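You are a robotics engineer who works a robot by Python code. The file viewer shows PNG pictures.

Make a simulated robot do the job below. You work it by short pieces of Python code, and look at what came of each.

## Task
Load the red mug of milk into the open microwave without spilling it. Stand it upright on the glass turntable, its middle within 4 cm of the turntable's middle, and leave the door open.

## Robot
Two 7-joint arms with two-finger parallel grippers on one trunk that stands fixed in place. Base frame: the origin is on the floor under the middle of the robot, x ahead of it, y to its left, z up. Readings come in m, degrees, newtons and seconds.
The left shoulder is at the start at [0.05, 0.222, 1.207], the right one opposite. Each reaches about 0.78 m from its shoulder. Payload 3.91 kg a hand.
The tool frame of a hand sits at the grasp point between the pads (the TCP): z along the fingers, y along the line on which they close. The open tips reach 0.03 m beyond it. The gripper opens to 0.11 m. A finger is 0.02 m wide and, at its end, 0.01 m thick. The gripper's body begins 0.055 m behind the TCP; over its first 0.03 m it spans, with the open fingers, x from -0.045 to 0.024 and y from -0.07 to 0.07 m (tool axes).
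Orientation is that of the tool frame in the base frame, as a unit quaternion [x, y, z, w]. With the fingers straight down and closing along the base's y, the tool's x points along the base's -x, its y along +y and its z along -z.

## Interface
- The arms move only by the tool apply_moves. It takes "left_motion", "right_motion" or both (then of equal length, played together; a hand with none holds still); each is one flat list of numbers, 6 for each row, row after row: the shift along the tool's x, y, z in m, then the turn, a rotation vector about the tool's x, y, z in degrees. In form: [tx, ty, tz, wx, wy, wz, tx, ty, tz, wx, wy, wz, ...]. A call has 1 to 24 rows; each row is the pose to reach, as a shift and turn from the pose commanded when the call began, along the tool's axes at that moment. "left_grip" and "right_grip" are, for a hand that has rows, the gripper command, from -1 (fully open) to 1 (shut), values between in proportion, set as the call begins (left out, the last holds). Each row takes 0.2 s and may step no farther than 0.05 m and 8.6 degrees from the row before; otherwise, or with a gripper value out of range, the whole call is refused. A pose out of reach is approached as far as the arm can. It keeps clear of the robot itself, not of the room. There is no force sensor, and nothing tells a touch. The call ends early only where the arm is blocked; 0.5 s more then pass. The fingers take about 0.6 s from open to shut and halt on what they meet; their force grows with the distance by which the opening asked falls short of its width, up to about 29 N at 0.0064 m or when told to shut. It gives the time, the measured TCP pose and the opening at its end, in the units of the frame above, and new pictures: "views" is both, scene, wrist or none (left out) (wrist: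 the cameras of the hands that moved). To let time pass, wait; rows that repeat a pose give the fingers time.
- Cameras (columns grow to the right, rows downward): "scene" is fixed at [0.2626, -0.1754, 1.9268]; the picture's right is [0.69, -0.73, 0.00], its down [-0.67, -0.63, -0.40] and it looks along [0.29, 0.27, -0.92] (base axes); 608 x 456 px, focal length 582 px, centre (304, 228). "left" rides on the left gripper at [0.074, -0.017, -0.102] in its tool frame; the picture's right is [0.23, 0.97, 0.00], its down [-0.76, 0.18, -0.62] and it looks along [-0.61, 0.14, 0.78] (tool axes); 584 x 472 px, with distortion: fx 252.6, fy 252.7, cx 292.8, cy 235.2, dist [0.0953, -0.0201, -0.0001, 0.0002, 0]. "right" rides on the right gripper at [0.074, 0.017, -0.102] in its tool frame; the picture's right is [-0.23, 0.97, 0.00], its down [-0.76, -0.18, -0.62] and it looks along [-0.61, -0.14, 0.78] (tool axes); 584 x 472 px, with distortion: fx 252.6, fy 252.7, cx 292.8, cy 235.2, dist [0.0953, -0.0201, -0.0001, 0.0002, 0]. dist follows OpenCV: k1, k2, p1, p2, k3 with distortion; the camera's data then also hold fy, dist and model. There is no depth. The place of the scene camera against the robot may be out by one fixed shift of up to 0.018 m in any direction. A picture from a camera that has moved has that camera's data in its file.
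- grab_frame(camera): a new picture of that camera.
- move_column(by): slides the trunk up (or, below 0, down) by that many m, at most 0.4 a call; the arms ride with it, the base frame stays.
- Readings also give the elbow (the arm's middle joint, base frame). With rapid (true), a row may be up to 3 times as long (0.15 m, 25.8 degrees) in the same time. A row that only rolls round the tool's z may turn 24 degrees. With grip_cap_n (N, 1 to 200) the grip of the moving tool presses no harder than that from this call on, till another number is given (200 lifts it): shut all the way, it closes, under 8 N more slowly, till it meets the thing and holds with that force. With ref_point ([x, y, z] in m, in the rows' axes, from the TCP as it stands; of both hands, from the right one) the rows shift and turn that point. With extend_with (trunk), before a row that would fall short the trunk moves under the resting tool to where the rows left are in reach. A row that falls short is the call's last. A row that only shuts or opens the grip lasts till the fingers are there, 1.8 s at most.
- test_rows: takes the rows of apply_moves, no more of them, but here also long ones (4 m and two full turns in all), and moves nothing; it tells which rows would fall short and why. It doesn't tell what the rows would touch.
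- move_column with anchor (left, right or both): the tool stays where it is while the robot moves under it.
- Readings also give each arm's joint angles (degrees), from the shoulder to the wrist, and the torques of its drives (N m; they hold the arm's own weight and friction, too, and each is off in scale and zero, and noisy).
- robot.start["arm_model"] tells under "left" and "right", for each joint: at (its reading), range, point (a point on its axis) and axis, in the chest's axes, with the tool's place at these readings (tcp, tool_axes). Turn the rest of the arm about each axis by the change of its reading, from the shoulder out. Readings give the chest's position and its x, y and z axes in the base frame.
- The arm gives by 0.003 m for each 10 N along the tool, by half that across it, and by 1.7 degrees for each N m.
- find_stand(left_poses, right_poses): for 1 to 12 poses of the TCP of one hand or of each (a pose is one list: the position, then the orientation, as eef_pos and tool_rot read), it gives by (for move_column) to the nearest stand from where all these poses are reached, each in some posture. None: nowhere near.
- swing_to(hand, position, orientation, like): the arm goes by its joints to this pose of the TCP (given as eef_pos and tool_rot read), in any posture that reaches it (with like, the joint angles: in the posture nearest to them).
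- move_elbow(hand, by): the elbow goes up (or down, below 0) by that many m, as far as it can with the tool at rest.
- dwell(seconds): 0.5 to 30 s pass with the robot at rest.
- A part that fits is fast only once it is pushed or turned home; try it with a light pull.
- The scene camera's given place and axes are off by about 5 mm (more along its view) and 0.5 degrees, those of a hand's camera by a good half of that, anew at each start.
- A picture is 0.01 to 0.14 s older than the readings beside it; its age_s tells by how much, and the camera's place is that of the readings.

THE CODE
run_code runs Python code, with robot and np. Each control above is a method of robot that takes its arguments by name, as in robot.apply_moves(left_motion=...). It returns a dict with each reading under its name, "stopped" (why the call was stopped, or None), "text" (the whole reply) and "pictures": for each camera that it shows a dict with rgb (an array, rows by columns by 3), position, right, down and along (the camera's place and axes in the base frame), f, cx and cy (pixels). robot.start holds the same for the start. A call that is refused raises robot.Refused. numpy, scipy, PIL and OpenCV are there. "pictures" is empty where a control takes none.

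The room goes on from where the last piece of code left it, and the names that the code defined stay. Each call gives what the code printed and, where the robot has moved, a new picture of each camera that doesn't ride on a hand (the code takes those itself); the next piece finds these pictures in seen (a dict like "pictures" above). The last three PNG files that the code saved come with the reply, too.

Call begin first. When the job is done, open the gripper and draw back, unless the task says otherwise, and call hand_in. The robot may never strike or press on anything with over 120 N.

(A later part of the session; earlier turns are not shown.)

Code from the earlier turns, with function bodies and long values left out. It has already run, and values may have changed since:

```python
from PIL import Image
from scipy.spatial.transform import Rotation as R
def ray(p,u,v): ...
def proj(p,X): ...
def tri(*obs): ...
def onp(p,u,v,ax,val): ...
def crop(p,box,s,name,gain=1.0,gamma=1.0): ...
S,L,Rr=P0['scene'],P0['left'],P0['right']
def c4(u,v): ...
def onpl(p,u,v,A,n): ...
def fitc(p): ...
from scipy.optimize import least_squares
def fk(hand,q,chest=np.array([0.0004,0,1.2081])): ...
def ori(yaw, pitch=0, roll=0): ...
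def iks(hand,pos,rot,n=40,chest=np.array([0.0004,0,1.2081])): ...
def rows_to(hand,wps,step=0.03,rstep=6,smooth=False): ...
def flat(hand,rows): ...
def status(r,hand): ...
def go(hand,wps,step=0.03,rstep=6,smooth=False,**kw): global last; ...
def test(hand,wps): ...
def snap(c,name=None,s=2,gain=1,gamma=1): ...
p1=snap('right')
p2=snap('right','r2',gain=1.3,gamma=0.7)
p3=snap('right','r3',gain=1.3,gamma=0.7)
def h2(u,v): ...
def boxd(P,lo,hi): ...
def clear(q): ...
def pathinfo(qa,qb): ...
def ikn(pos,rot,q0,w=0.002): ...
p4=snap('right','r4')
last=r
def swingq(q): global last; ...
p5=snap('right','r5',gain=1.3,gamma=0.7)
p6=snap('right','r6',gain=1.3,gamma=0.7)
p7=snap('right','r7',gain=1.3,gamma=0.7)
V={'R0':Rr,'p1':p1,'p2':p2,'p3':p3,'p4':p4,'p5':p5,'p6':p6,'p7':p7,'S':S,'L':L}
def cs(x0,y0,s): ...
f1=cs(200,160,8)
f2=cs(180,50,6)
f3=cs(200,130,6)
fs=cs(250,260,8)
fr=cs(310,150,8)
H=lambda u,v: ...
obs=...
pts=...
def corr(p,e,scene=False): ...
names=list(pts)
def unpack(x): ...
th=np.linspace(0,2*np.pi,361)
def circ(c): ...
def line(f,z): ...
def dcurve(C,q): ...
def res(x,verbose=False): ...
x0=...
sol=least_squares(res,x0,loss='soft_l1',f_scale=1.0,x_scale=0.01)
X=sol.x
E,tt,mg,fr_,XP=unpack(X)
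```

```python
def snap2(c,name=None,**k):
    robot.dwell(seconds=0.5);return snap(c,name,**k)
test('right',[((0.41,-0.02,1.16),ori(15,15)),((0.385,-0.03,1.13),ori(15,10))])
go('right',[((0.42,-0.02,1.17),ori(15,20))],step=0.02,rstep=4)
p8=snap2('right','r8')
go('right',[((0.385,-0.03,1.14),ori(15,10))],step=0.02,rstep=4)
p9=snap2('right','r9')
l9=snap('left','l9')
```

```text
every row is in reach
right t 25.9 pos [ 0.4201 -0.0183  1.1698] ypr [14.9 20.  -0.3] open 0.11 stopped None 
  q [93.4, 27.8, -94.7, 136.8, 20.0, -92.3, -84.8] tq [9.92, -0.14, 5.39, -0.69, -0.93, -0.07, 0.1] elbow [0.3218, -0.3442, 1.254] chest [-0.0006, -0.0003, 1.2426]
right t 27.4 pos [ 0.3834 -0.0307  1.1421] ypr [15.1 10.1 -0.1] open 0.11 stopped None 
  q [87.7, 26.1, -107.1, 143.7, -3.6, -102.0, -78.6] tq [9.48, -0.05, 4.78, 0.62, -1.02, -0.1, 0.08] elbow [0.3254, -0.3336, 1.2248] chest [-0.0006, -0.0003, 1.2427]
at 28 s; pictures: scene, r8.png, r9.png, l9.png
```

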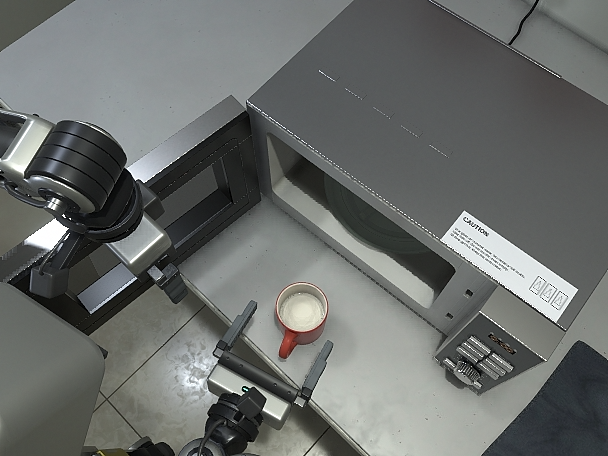

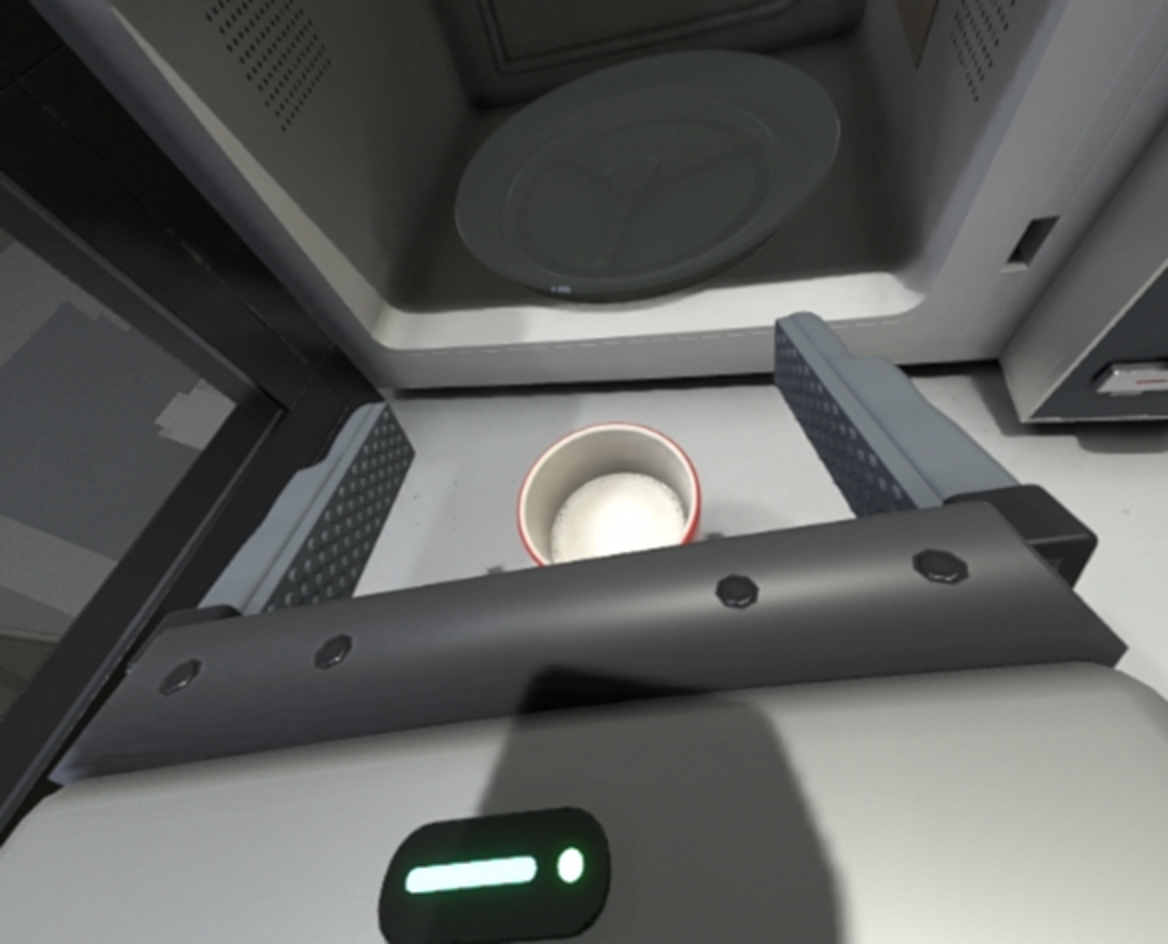

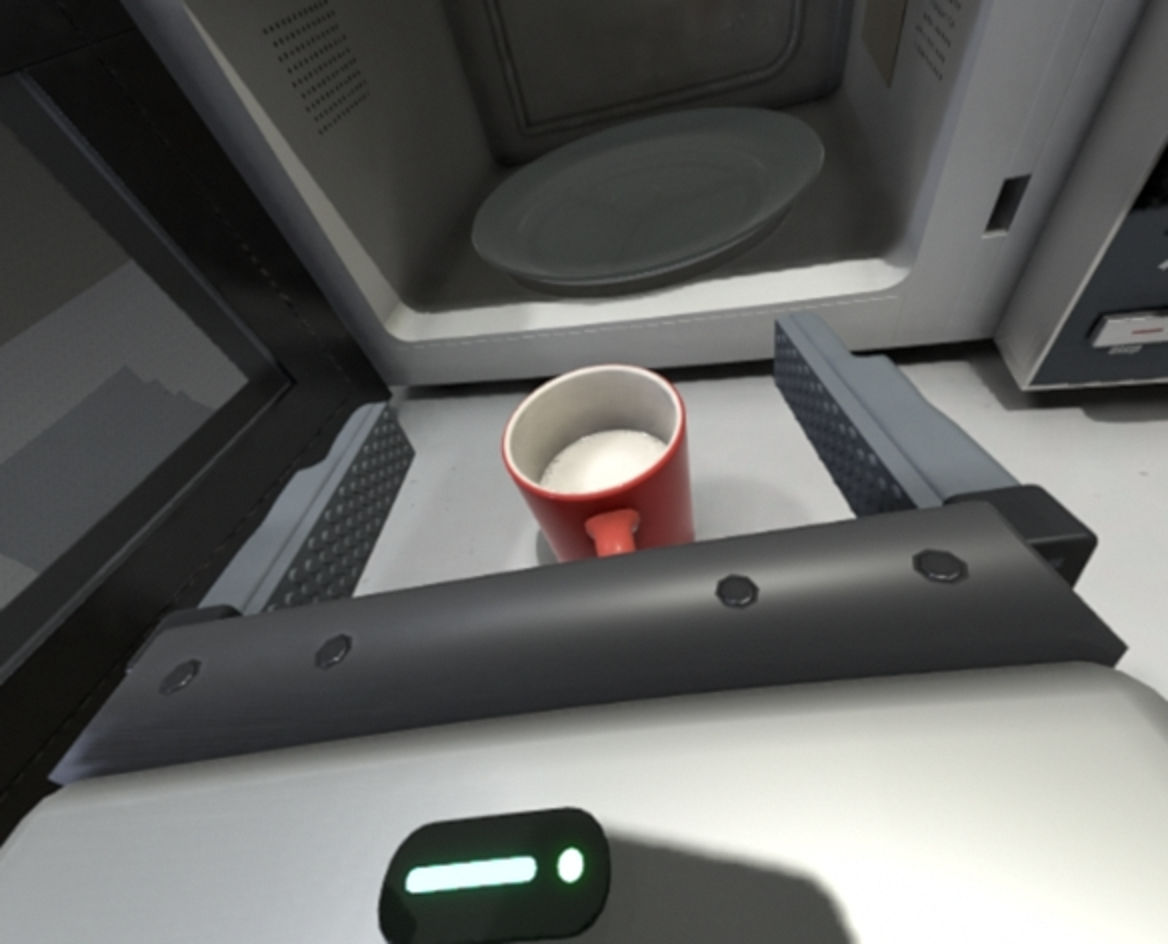

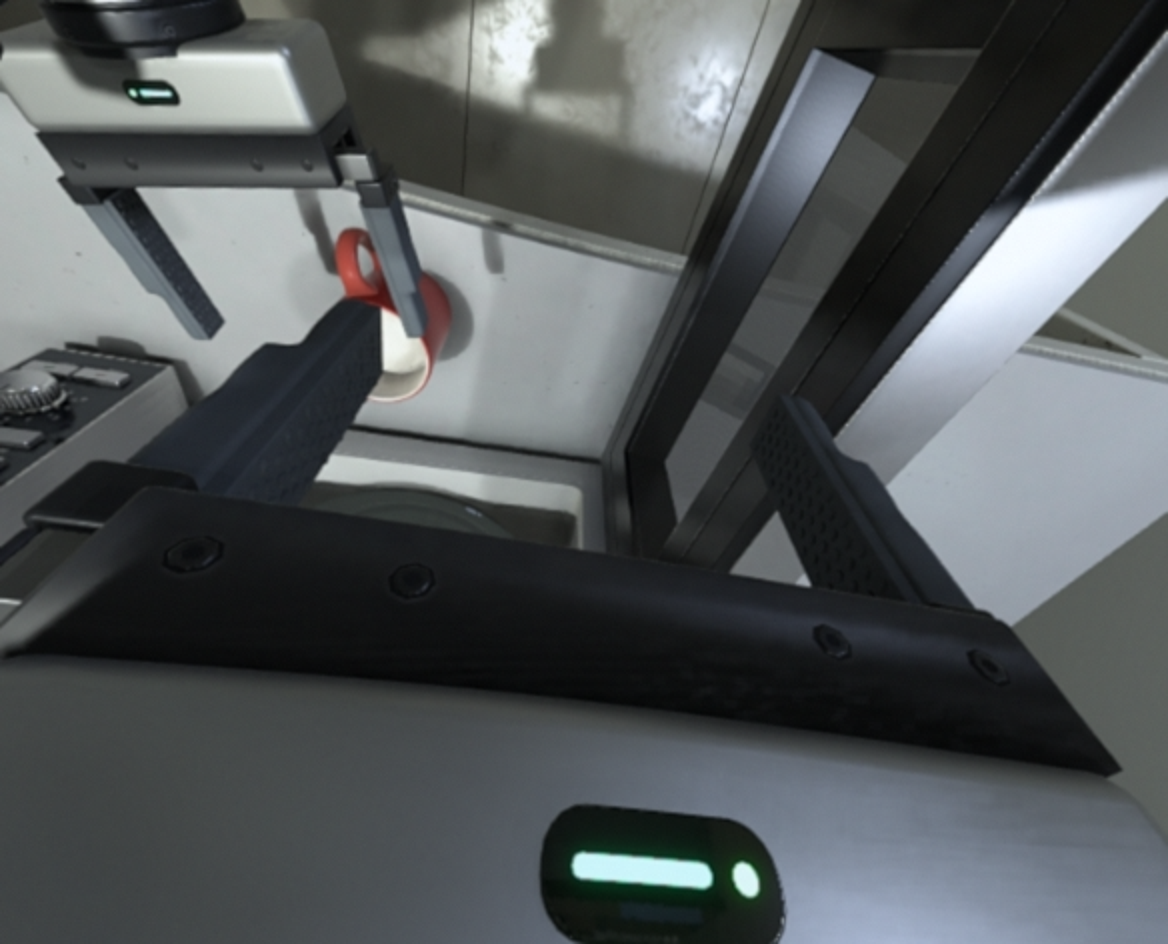

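```python
V['p8']=p8;V['p9']=p9
obs['mug']['p8']=[H(*q) for q in [(517,512),(545,452),(612,422),(675,445),(701,498),(535,562)]]
obs['mug']['p9']=[H(*q) for q in [(501,447),(535,392),(610,364),(665,380),(687,420),(655,472),(572,501),(520,484)]]
obs['tt']['p8']=[H(*q) for q in [(455,212),(490,142),(590,76),(710,50),(800,70),(840,125),(490,270)]]
obs['tt']['p9']=[H(*q) for q in [(472,235),(510,178),(610,128),(735,107),(800,120),(824,152)]]
obs['bot']['p8']=[H(420,348),H(600,337),H(870,317)];obs['bot']['p9']=[H(430,341),H(620,319),H(860,293)]
pts['latchlo']['p8']=H(1032,242);pts['latchlo']['p9']=H(1008,204)
pts['panel']['p8']=H(1023,420);pts['panel']['p9']=H(1025,389)
pts['mica']['p8']=H(918,68);pts['mica']['p9']=H(891,88)
pts['hub']['p8']=H(633,174)
sol=least_squares(res,X,loss='soft_l1',f_scale=1.0,x_scale=0.01);X=sol.x
print(np.sqrt(np.mean(res(X)**2)))
E,tt,mg,fr_,XP=unpack(X);print('cam',X[:6],X[6:12],X[12:18]);print('tt',tt,'mug',mg,'front',fr_,np.degrees(fr_[1]));print(dict(zip(names,XP)))
print('speck1',tri((E['p1'],*f1(211,731)),(E['p9'],*H(431,513)),(E['p8'],*H(428,511))))
print('speck1',tri((E['p1'],*f1(211,731)),(E['p4'],*H(446,524))))
print('speck2',tri((E['p1'],*f1(765,527)),(E['S'],*fs(515,678)),(E['R0'],*fr(185,327))))
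print('handle',tri((E['p1'],*f1(650,835)),(E['S'],*fs(262,790)),(E['p4'],*H(544,548))))
from PIL import ImageDraw
def overlay(p,curves,box,s,name,gain=1,gamma=1):
    crop(p,box,s,name,gain,gamma);im=Image.open(name);d=ImageDraw.Draw(im)
    for C,col in curves:
        q=(proj(p,C)+.5-np.array(box[:2]))*s
        d.line([tuple(a) for a in q],fill=col,width=1)
    im.save(name)
def mugcurves(c,zb,yaw,reach):
    u=-np.array([np.cos(np.radians(yaw)),np.sin(np.radians(yaw)),0])
    o=np.array([c[0],c[1],0]);out=[(circ(c),'cyan'),(circ([c[0],c[1],zb,c[3]]),'yellow')]
    for rr in [c[3],reach]: out.append((np.array([o+u*rr+[0,0,zb],o+u*rr+[0,0,c[2]]]),'lime'))
    for z in np.arange(zb,c[2],0.02): out.append((np.array([o+u*c[3]+[0,0,z],o+u*reach+[0,0,z]]),'lime'))
    return out
cv=mugcurves(mg,0.995,17,0.075)
overlay(E['p1'],cv,(200,160,310,280),8,'a.png');overlay(E['L'],cv,(140,105,240,225),8,'b.png');overlay(E['S'],cv,(250,260,350,370),8,'c.png')
```

```text
0.7812073891174655
cam [ 0.0013 -0.0033 -0.0019 -0.0119  0.002  -0.0008] [ 0.0113 -0.0035 -0.0048  0.0137 -0.001  -0.0007] [ 0.0013  0.0031  0.0015 -0.0059  0.005  -0.0036]
tt [0.7319 0.0254 1.0682 0.1334] mug [ 0.4509 -0.0063  1.0865  0.04  ] front [0.5828 0.0611 1.2412 1.0467] 3.5000525055741734
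{'latchlo': array([ 0.5926, -0.1765,  1.0851]), 'latchhi': array([ 0.593 , -0.1765,  1.1977]), 'hub': array([0.7354, 0.0257, 1.0555]), 'panel': array([ 0.549 , -0.198 ,  1.0108]), 'mica': array([ 0.7189, -0.1391,  1.1009]), 'topL': array([0.5723, 0.2105, 1.2717])}
speck1 (array([0.4004, 0.0288, 1.1225]), array([0.013 , 0.0183, 0.0254]))
speck1 (array([0.4027, 0.0477, 1.0483]), array([0.0004, 0.0004]))
speck2 (array([ 0.4376, -0.0456,  0.9941]), array([0.0011, 0.0011, 0.0009]))
handle (array([ 0.3786, -0.0353,  1.0743]), array([0.0011, 0.0025, 0.0015]))
at 28 s; pictures: a.png, b.png, c.png
```

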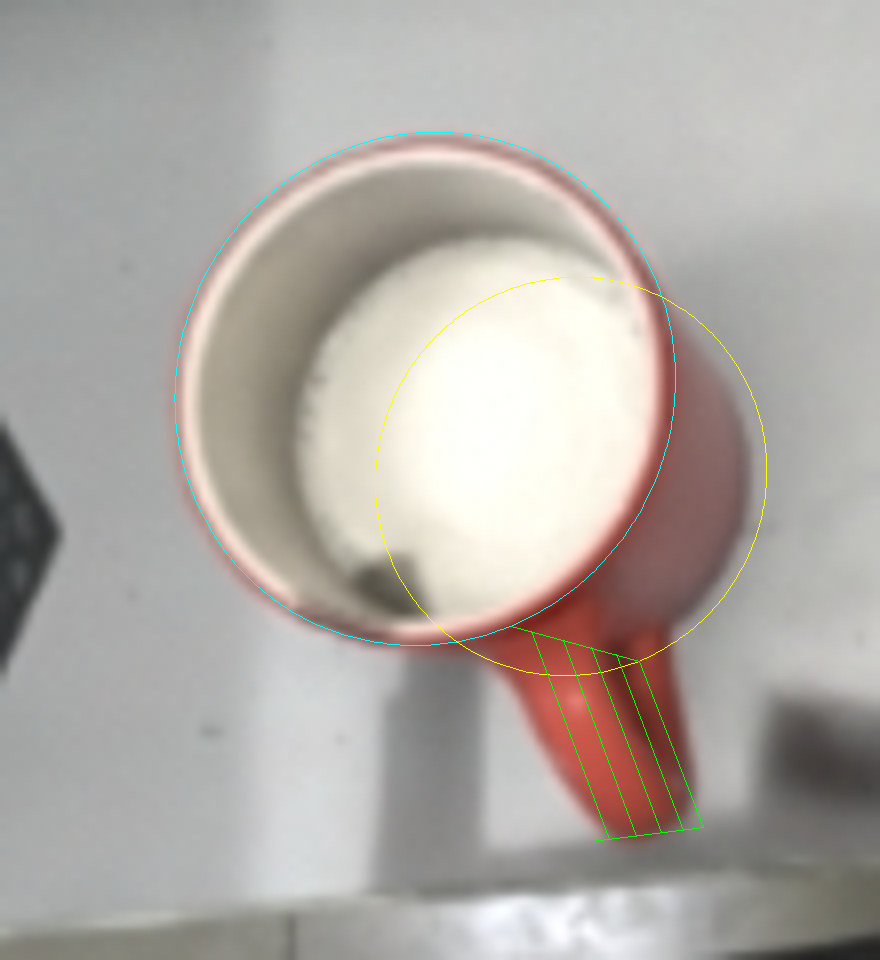

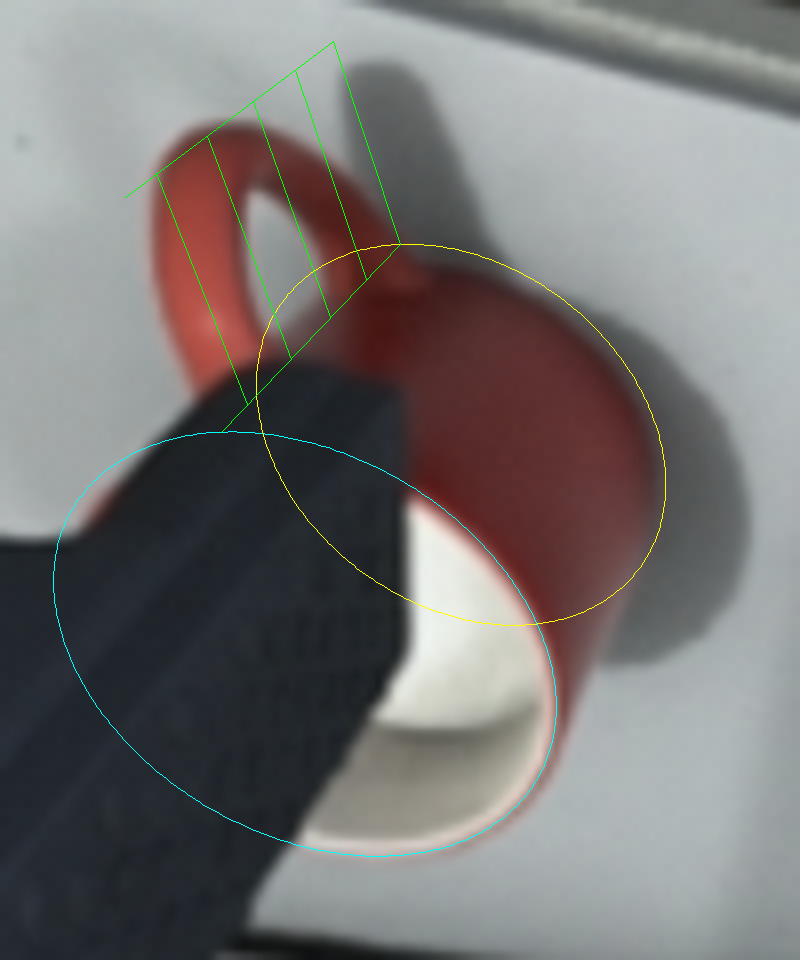

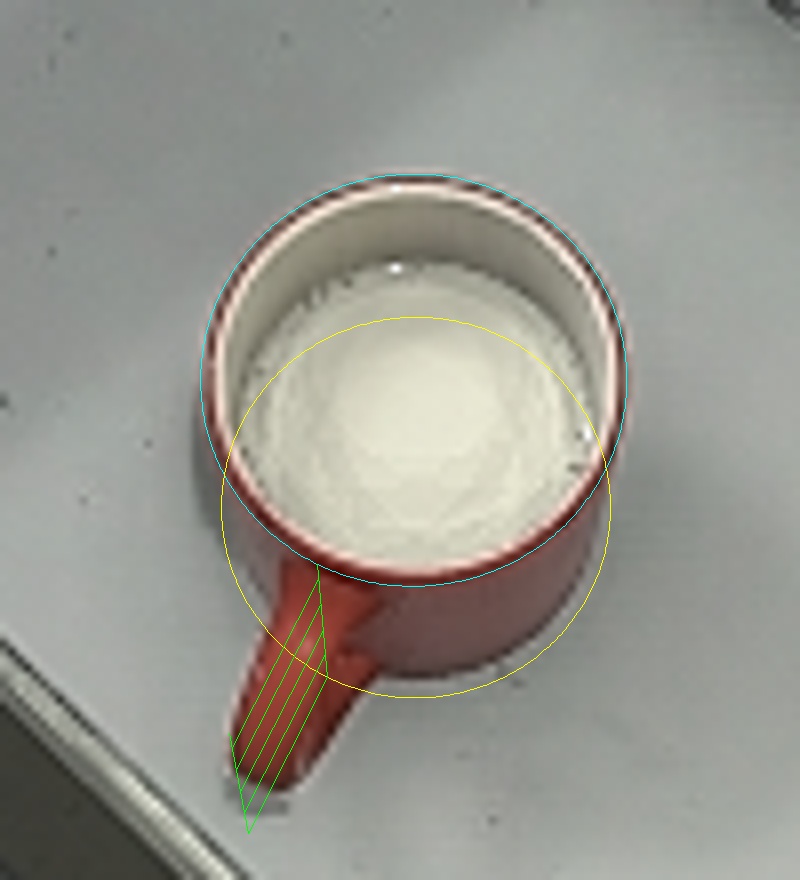

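```python
ES=E['S']
pos=np.array([0.47,-0.04,1.26])
d=pos+np.array([-0.1,-0.06,0])-ES['position'];y=d/np.linalg.norm(d)
z=ori(20).apply([0,0,1]);z=z-y*(z@y);z/=np.linalg.norm(z);x=np.cross(y,z)
oprof=R.from_matrix(np.stack([x,y,z],1));print((oprof*ori(0).inv()).as_euler('ZYX',degrees=True))
wps=[((0.43,-0.025,1.18),ori(15,5)),((0.46,-0.04,1.24),ori(18,0)),(pos,oprof)]
test('right',wps)
go('right',wps,step=0.025,rstep=8)
robot.dwell(seconds=0.5)
r=robot.grab_frame(camera='scene');sp=corr(r['pictures']['scene'],X[6:12])
pm=np.array(last['right_eef_pos']);rm=R.from_quat(last['right_tool_rot'])
T=lambda P:pm+rm.apply(np.array(P,float))
cv=[(T([[xx,0,-.22],[xx,0,.04]]),'yellow' if xx!=0 else 'red') for xx in [-.045,0,.024]]+[(T([[xx,0.017,-.16],[xx,0.017,-.06]]),'cyan') for xx in [.074,.09,.1]]+[(T([[-.06,0,zz],[.11,0,zz]]),'lime') for zz in [0,-.055,-.102]]
c=proj(sp,T([0.02,0,-.09]))[0].astype(int);box=(c[0]-130,c[1]-130,c[0]+130,min(456,c[1]+130))
overlay(sp,cv,box,5,'a.png',1.2,0.7)
lp=snap('left','l',gain=1.3,gamma=0.7)
```

```text
[ 19.3295 -10.1585  93.7965]
every row is in reach
right t 32.5 pos [ 0.4697 -0.0407  1.26  ] ypr [ 19.2 -10.1  93.8] open 0.11 stopped None 
  q [67.5, 35.6, -71.2, 132.7, -15.7, -71.4, -9.8] tq [10.01, 0.76, 5.25, 0.75, -1.0, 0.31, 0.04] elbow [0.2809, -0.3794, 1.1536] chest [-0.0006, -0.0003, 1.2426]
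at 33 s; pictures: scene, a.png, l.png
```

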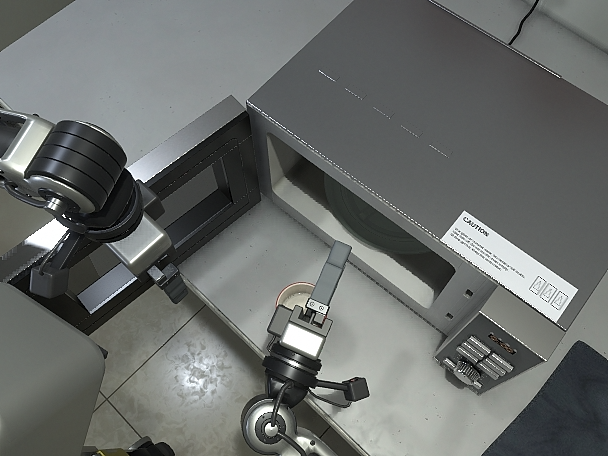

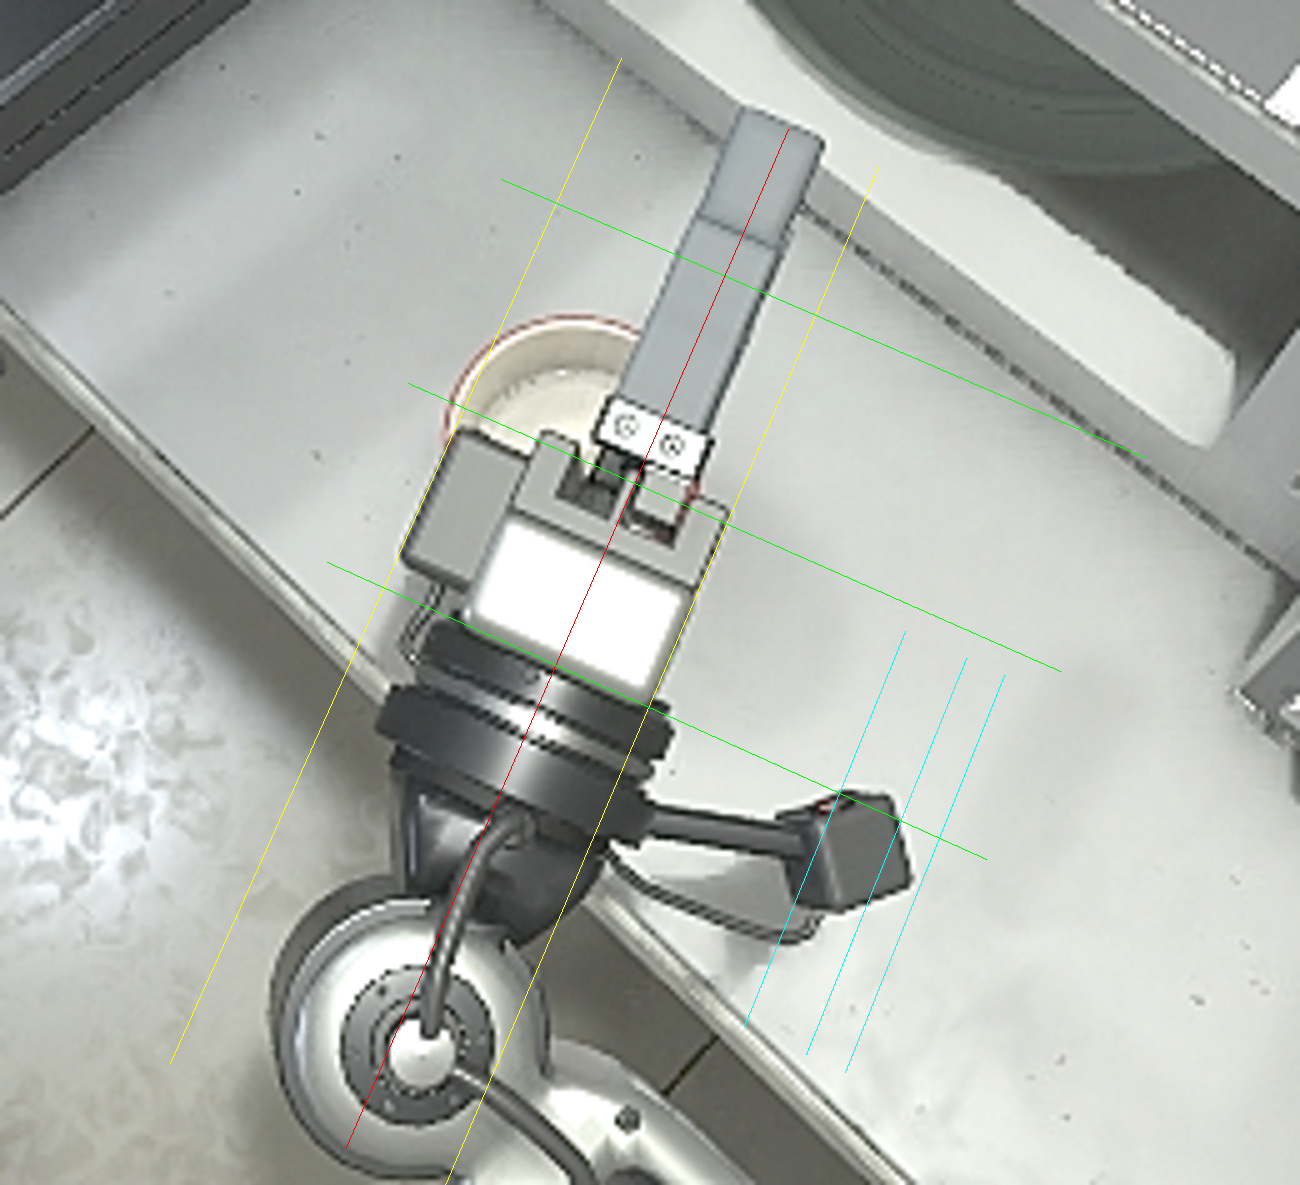

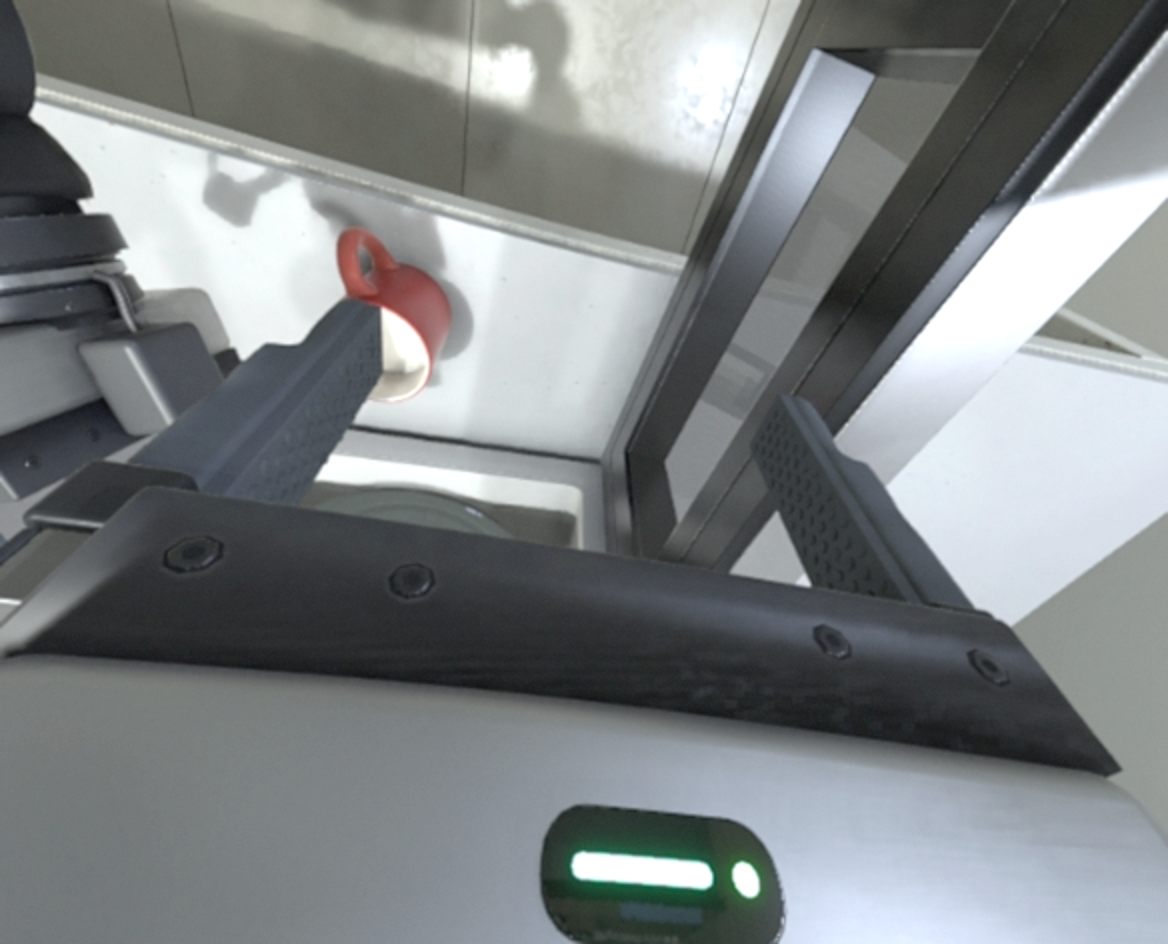

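```python
YG=40;og=ori(YG);zg=og.apply([0,0,1]);MC=np.array([mg[0],mg[1],1.058])
G=MC-0.019*zg
wps=[((0.46,-0.04,1.24),ori(20,0)),(G-0.05*zg+[0,0,0.10],og)]
test('right',wps+[(G-0.05*zg,og),(G,og),(G+[0,0,0.085],og),((0.50,0.0,1.143),ori(12)),((0.714,0.022,1.12),ori(10))])
go('right',wps,step=0.025,rstep=8)
p10=snap2('right','r10')
```

```text
every row is in reach
right t 37.0 pos [ 0.3969 -0.0503  1.1576] ypr [40.3  0.1 -0. ] open 0.11 stopped None 
  q [86.7, 54.6, -109.4, 143.1, -28.3, -51.4, -75.3] tq [8.78, 0.62, 5.14, 0.95, -0.7, -0.27, 0.02] elbow [0.2378, -0.4535, 1.2223] chest [0.0004, -0.001, 1.2411]
at 38 s; pictures: scene, r10.png
```

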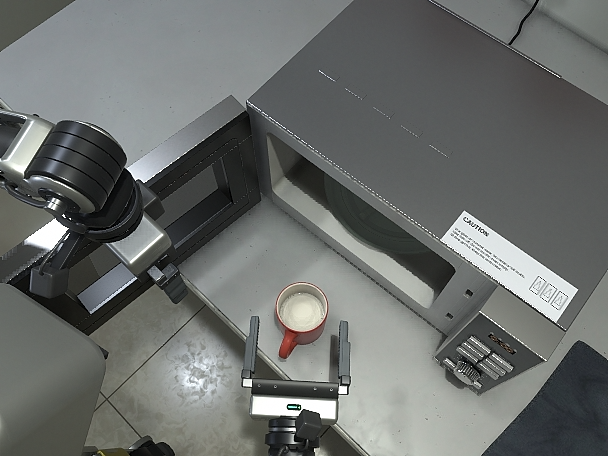

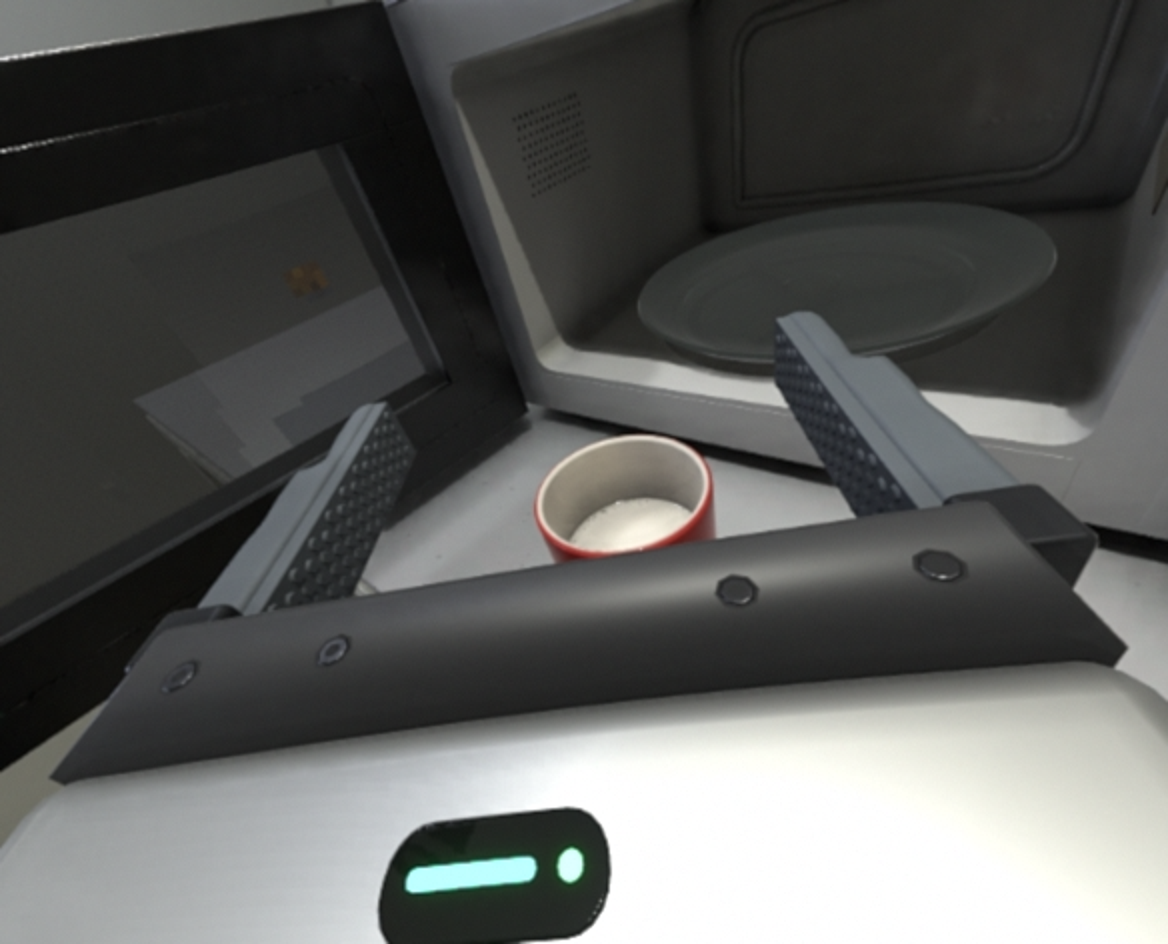

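```python
go('right',[(G-0.05*zg+[0,0,0.012],og)],step=0.015,smooth=True)
p11=snap2('right','r11')
e11=corr(p11,X[:6])
overlay(e11,mugcurves(mg,0.995,18,0.076),(160,70,480,330),4,'r11.png')
s=corr(robot.grab_frame(camera='scene')['pictures']['scene'],X[6:12]);crop(s,(220,260,380,440),6,'a.png')
l11=snap('left','l')
```

```text
right t 39.8 pos [ 0.3988 -0.0508  1.0692] ypr [40.2  0.   0. ] open 0.11 stopped None 
  q [71.6, 51.4, -113.4, 133.1, -50.2, -52.0, -67.3] tq [8.09, 1.16, 4.59, 2.44, -0.83, -0.35, 0.1] elbow [0.2374, -0.4436, 1.1667] chest [-0.0009, -0.0004, 1.2398]
at 40 s; pictures: scene, r11.png, a.png, l.png
```

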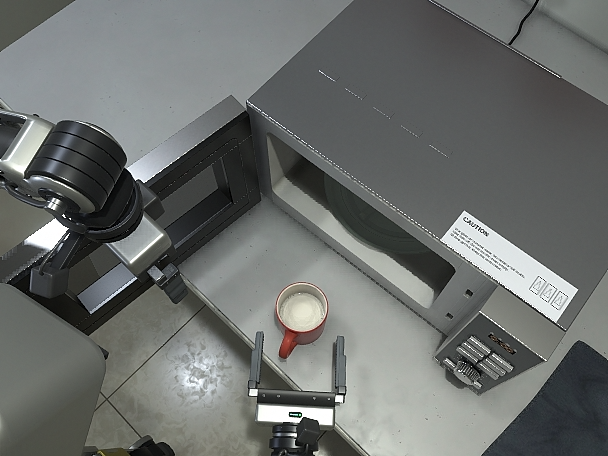

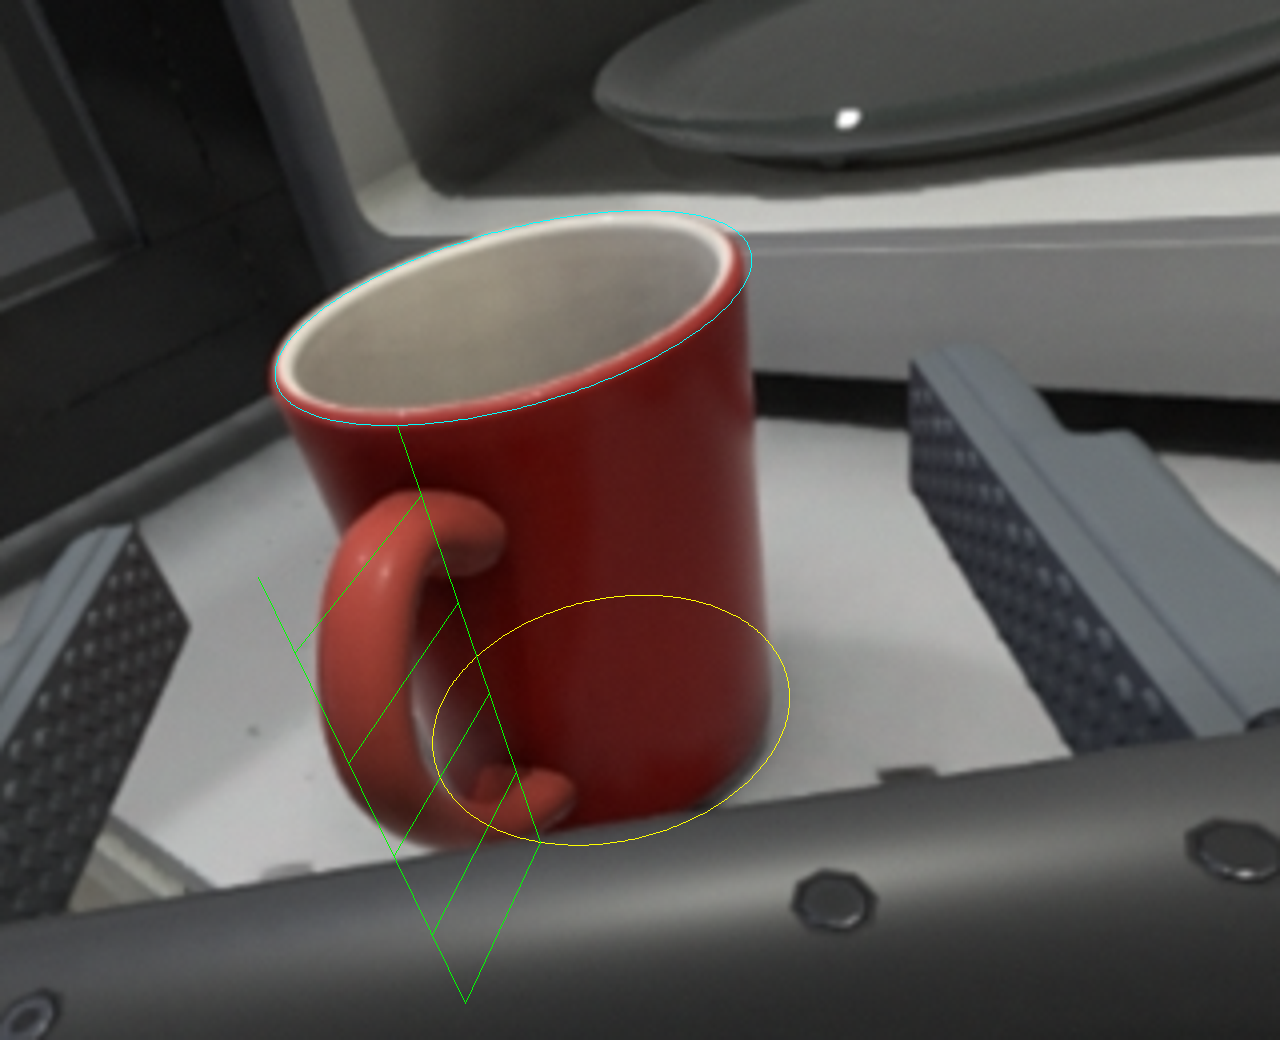

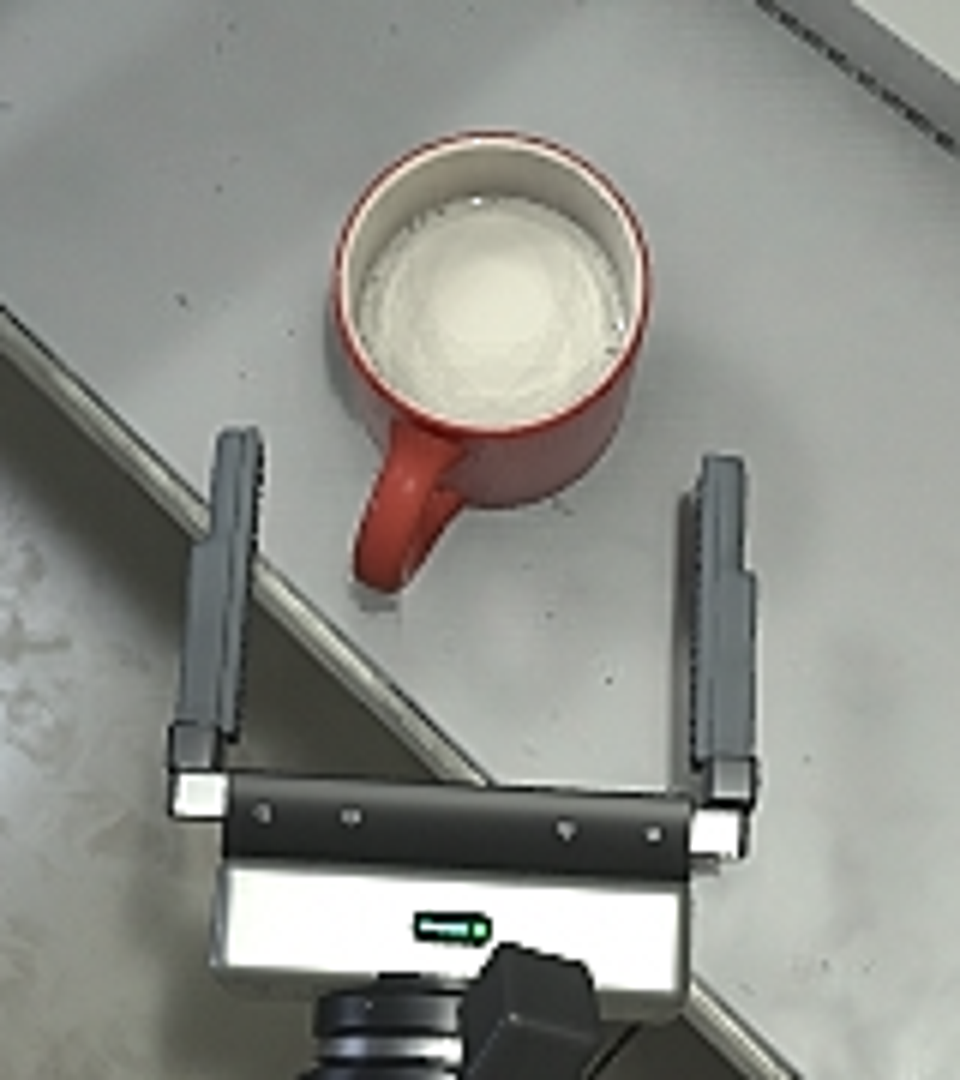

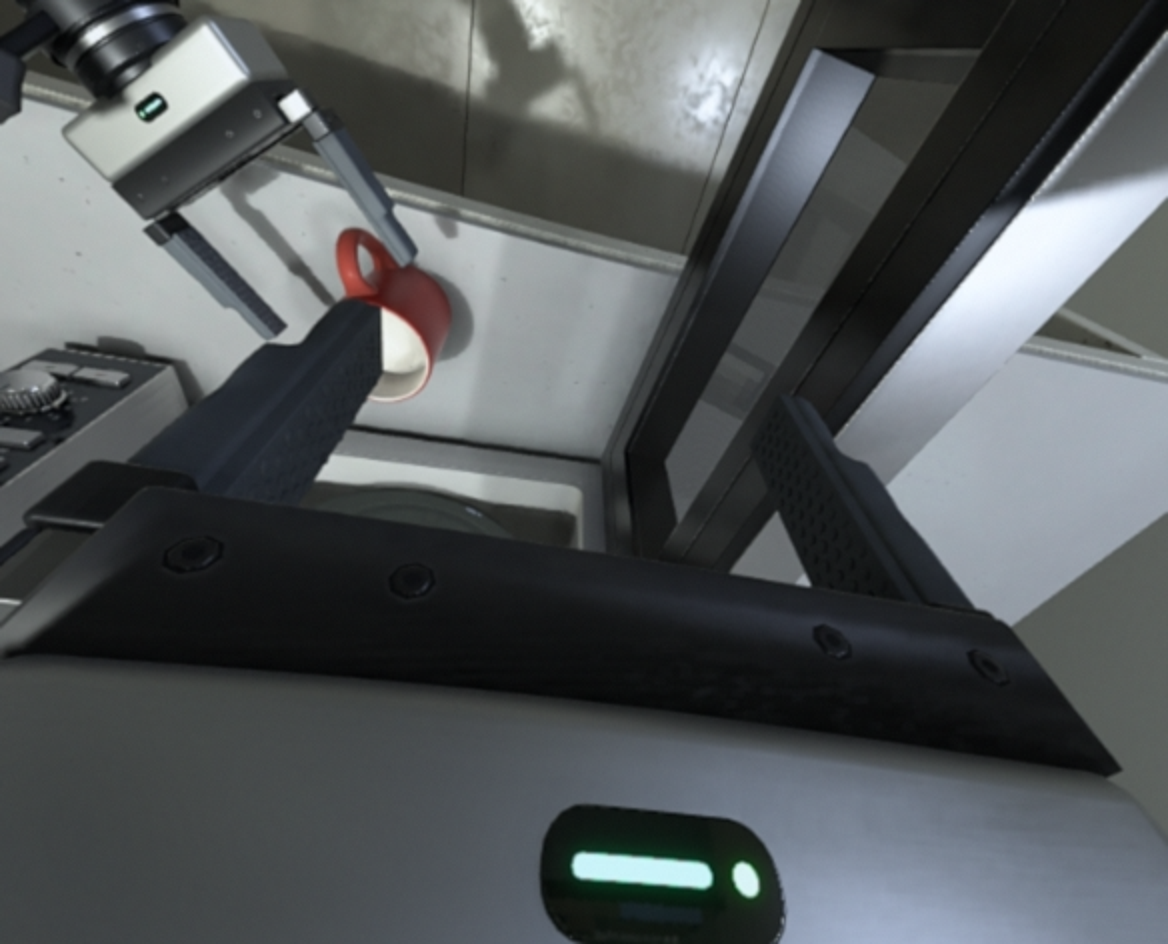

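```python
f11=cs(160,70,4);fs2=cs(220,260,6)
print(tri((e11,*f11(253,731)),(s,*fs2(182,299)),(E['p1'],*f1(126,267))))
print(tri((e11,*f11(253,731)),(s,*fs2(182,299)),(E['p9'],*H(431,513))))
for q in [(182,299),(293,331),(218,189),(565,508),(608,680)]:
    P=onp(s,*fs2(*q),2,0.995);print(P,(proj(e11,P)+.5-[160,70])*4,(proj(E['p1'],P)+.5-[200,160])*8,(proj(E['p9'],P)+.5)*2)
go('right',[(G-0.035*zg,og),(G-0.01*zg,og)],step=0.008)
p12=snap2('right','r12')
s=corr(robot.grab_frame(camera='scene')['pictures']['scene'],X[6:12]);crop(s,(240,260,370,410),8,'a.png')
l12=robot.grab_frame(camera='left')['pictures']['left'];crop(l12,(60,40,260,220),6,'l.png')
```

```text
(array([0.4354, 0.0694, 1.0077]), array([0.0333, 0.0287, 0.0614]))
(array([0.4095, 0.0659, 1.0271]), array([0.0265, 0.0065, 0.0315]))
[0.4082 0.0716 0.995 ] [[255.9186 716.9885]] [[208.4599 722.1385]] [[477.044 596.257]]
[0.4228 0.0428 0.995 ] [[373.6527 715.4436]] [[341.1526 637.2888]] [[532.388  576.8066]]
[0.4374 0.087  0.995 ] [[305.6226 632.4432]] [[129.0609 585.7344]] [[471.3358 548.3316]]
[ 0.4385 -0.0453  0.995 ] [[725.4562 804.5437]] [[765.9959 517.9734]] [[696.1531 565.7316]]
[ 0.4128 -0.0848  0.995 ] [[ 859.1396 1008.2858]] [[979.6945 630.0605]] [[780.1249 623.6374]]
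right t 42.0 pos [ 0.4292 -0.0251  1.0575] ypr [40.   0.1  0. ] open 0.11 stopped None 
  q [71.7, 44.1, -111.8, 125.1, -47.9, -51.6, -65.6] tq [10.13, 0.21, 5.08, 2.5, -0.67, -0.48, 0.0] elbow [0.2629, -0.4173, 1.1647] chest [-0.0012, 0.0004, 1.2412]
at 43 s; pictures: scene, r12.png, a.png, l.png
```

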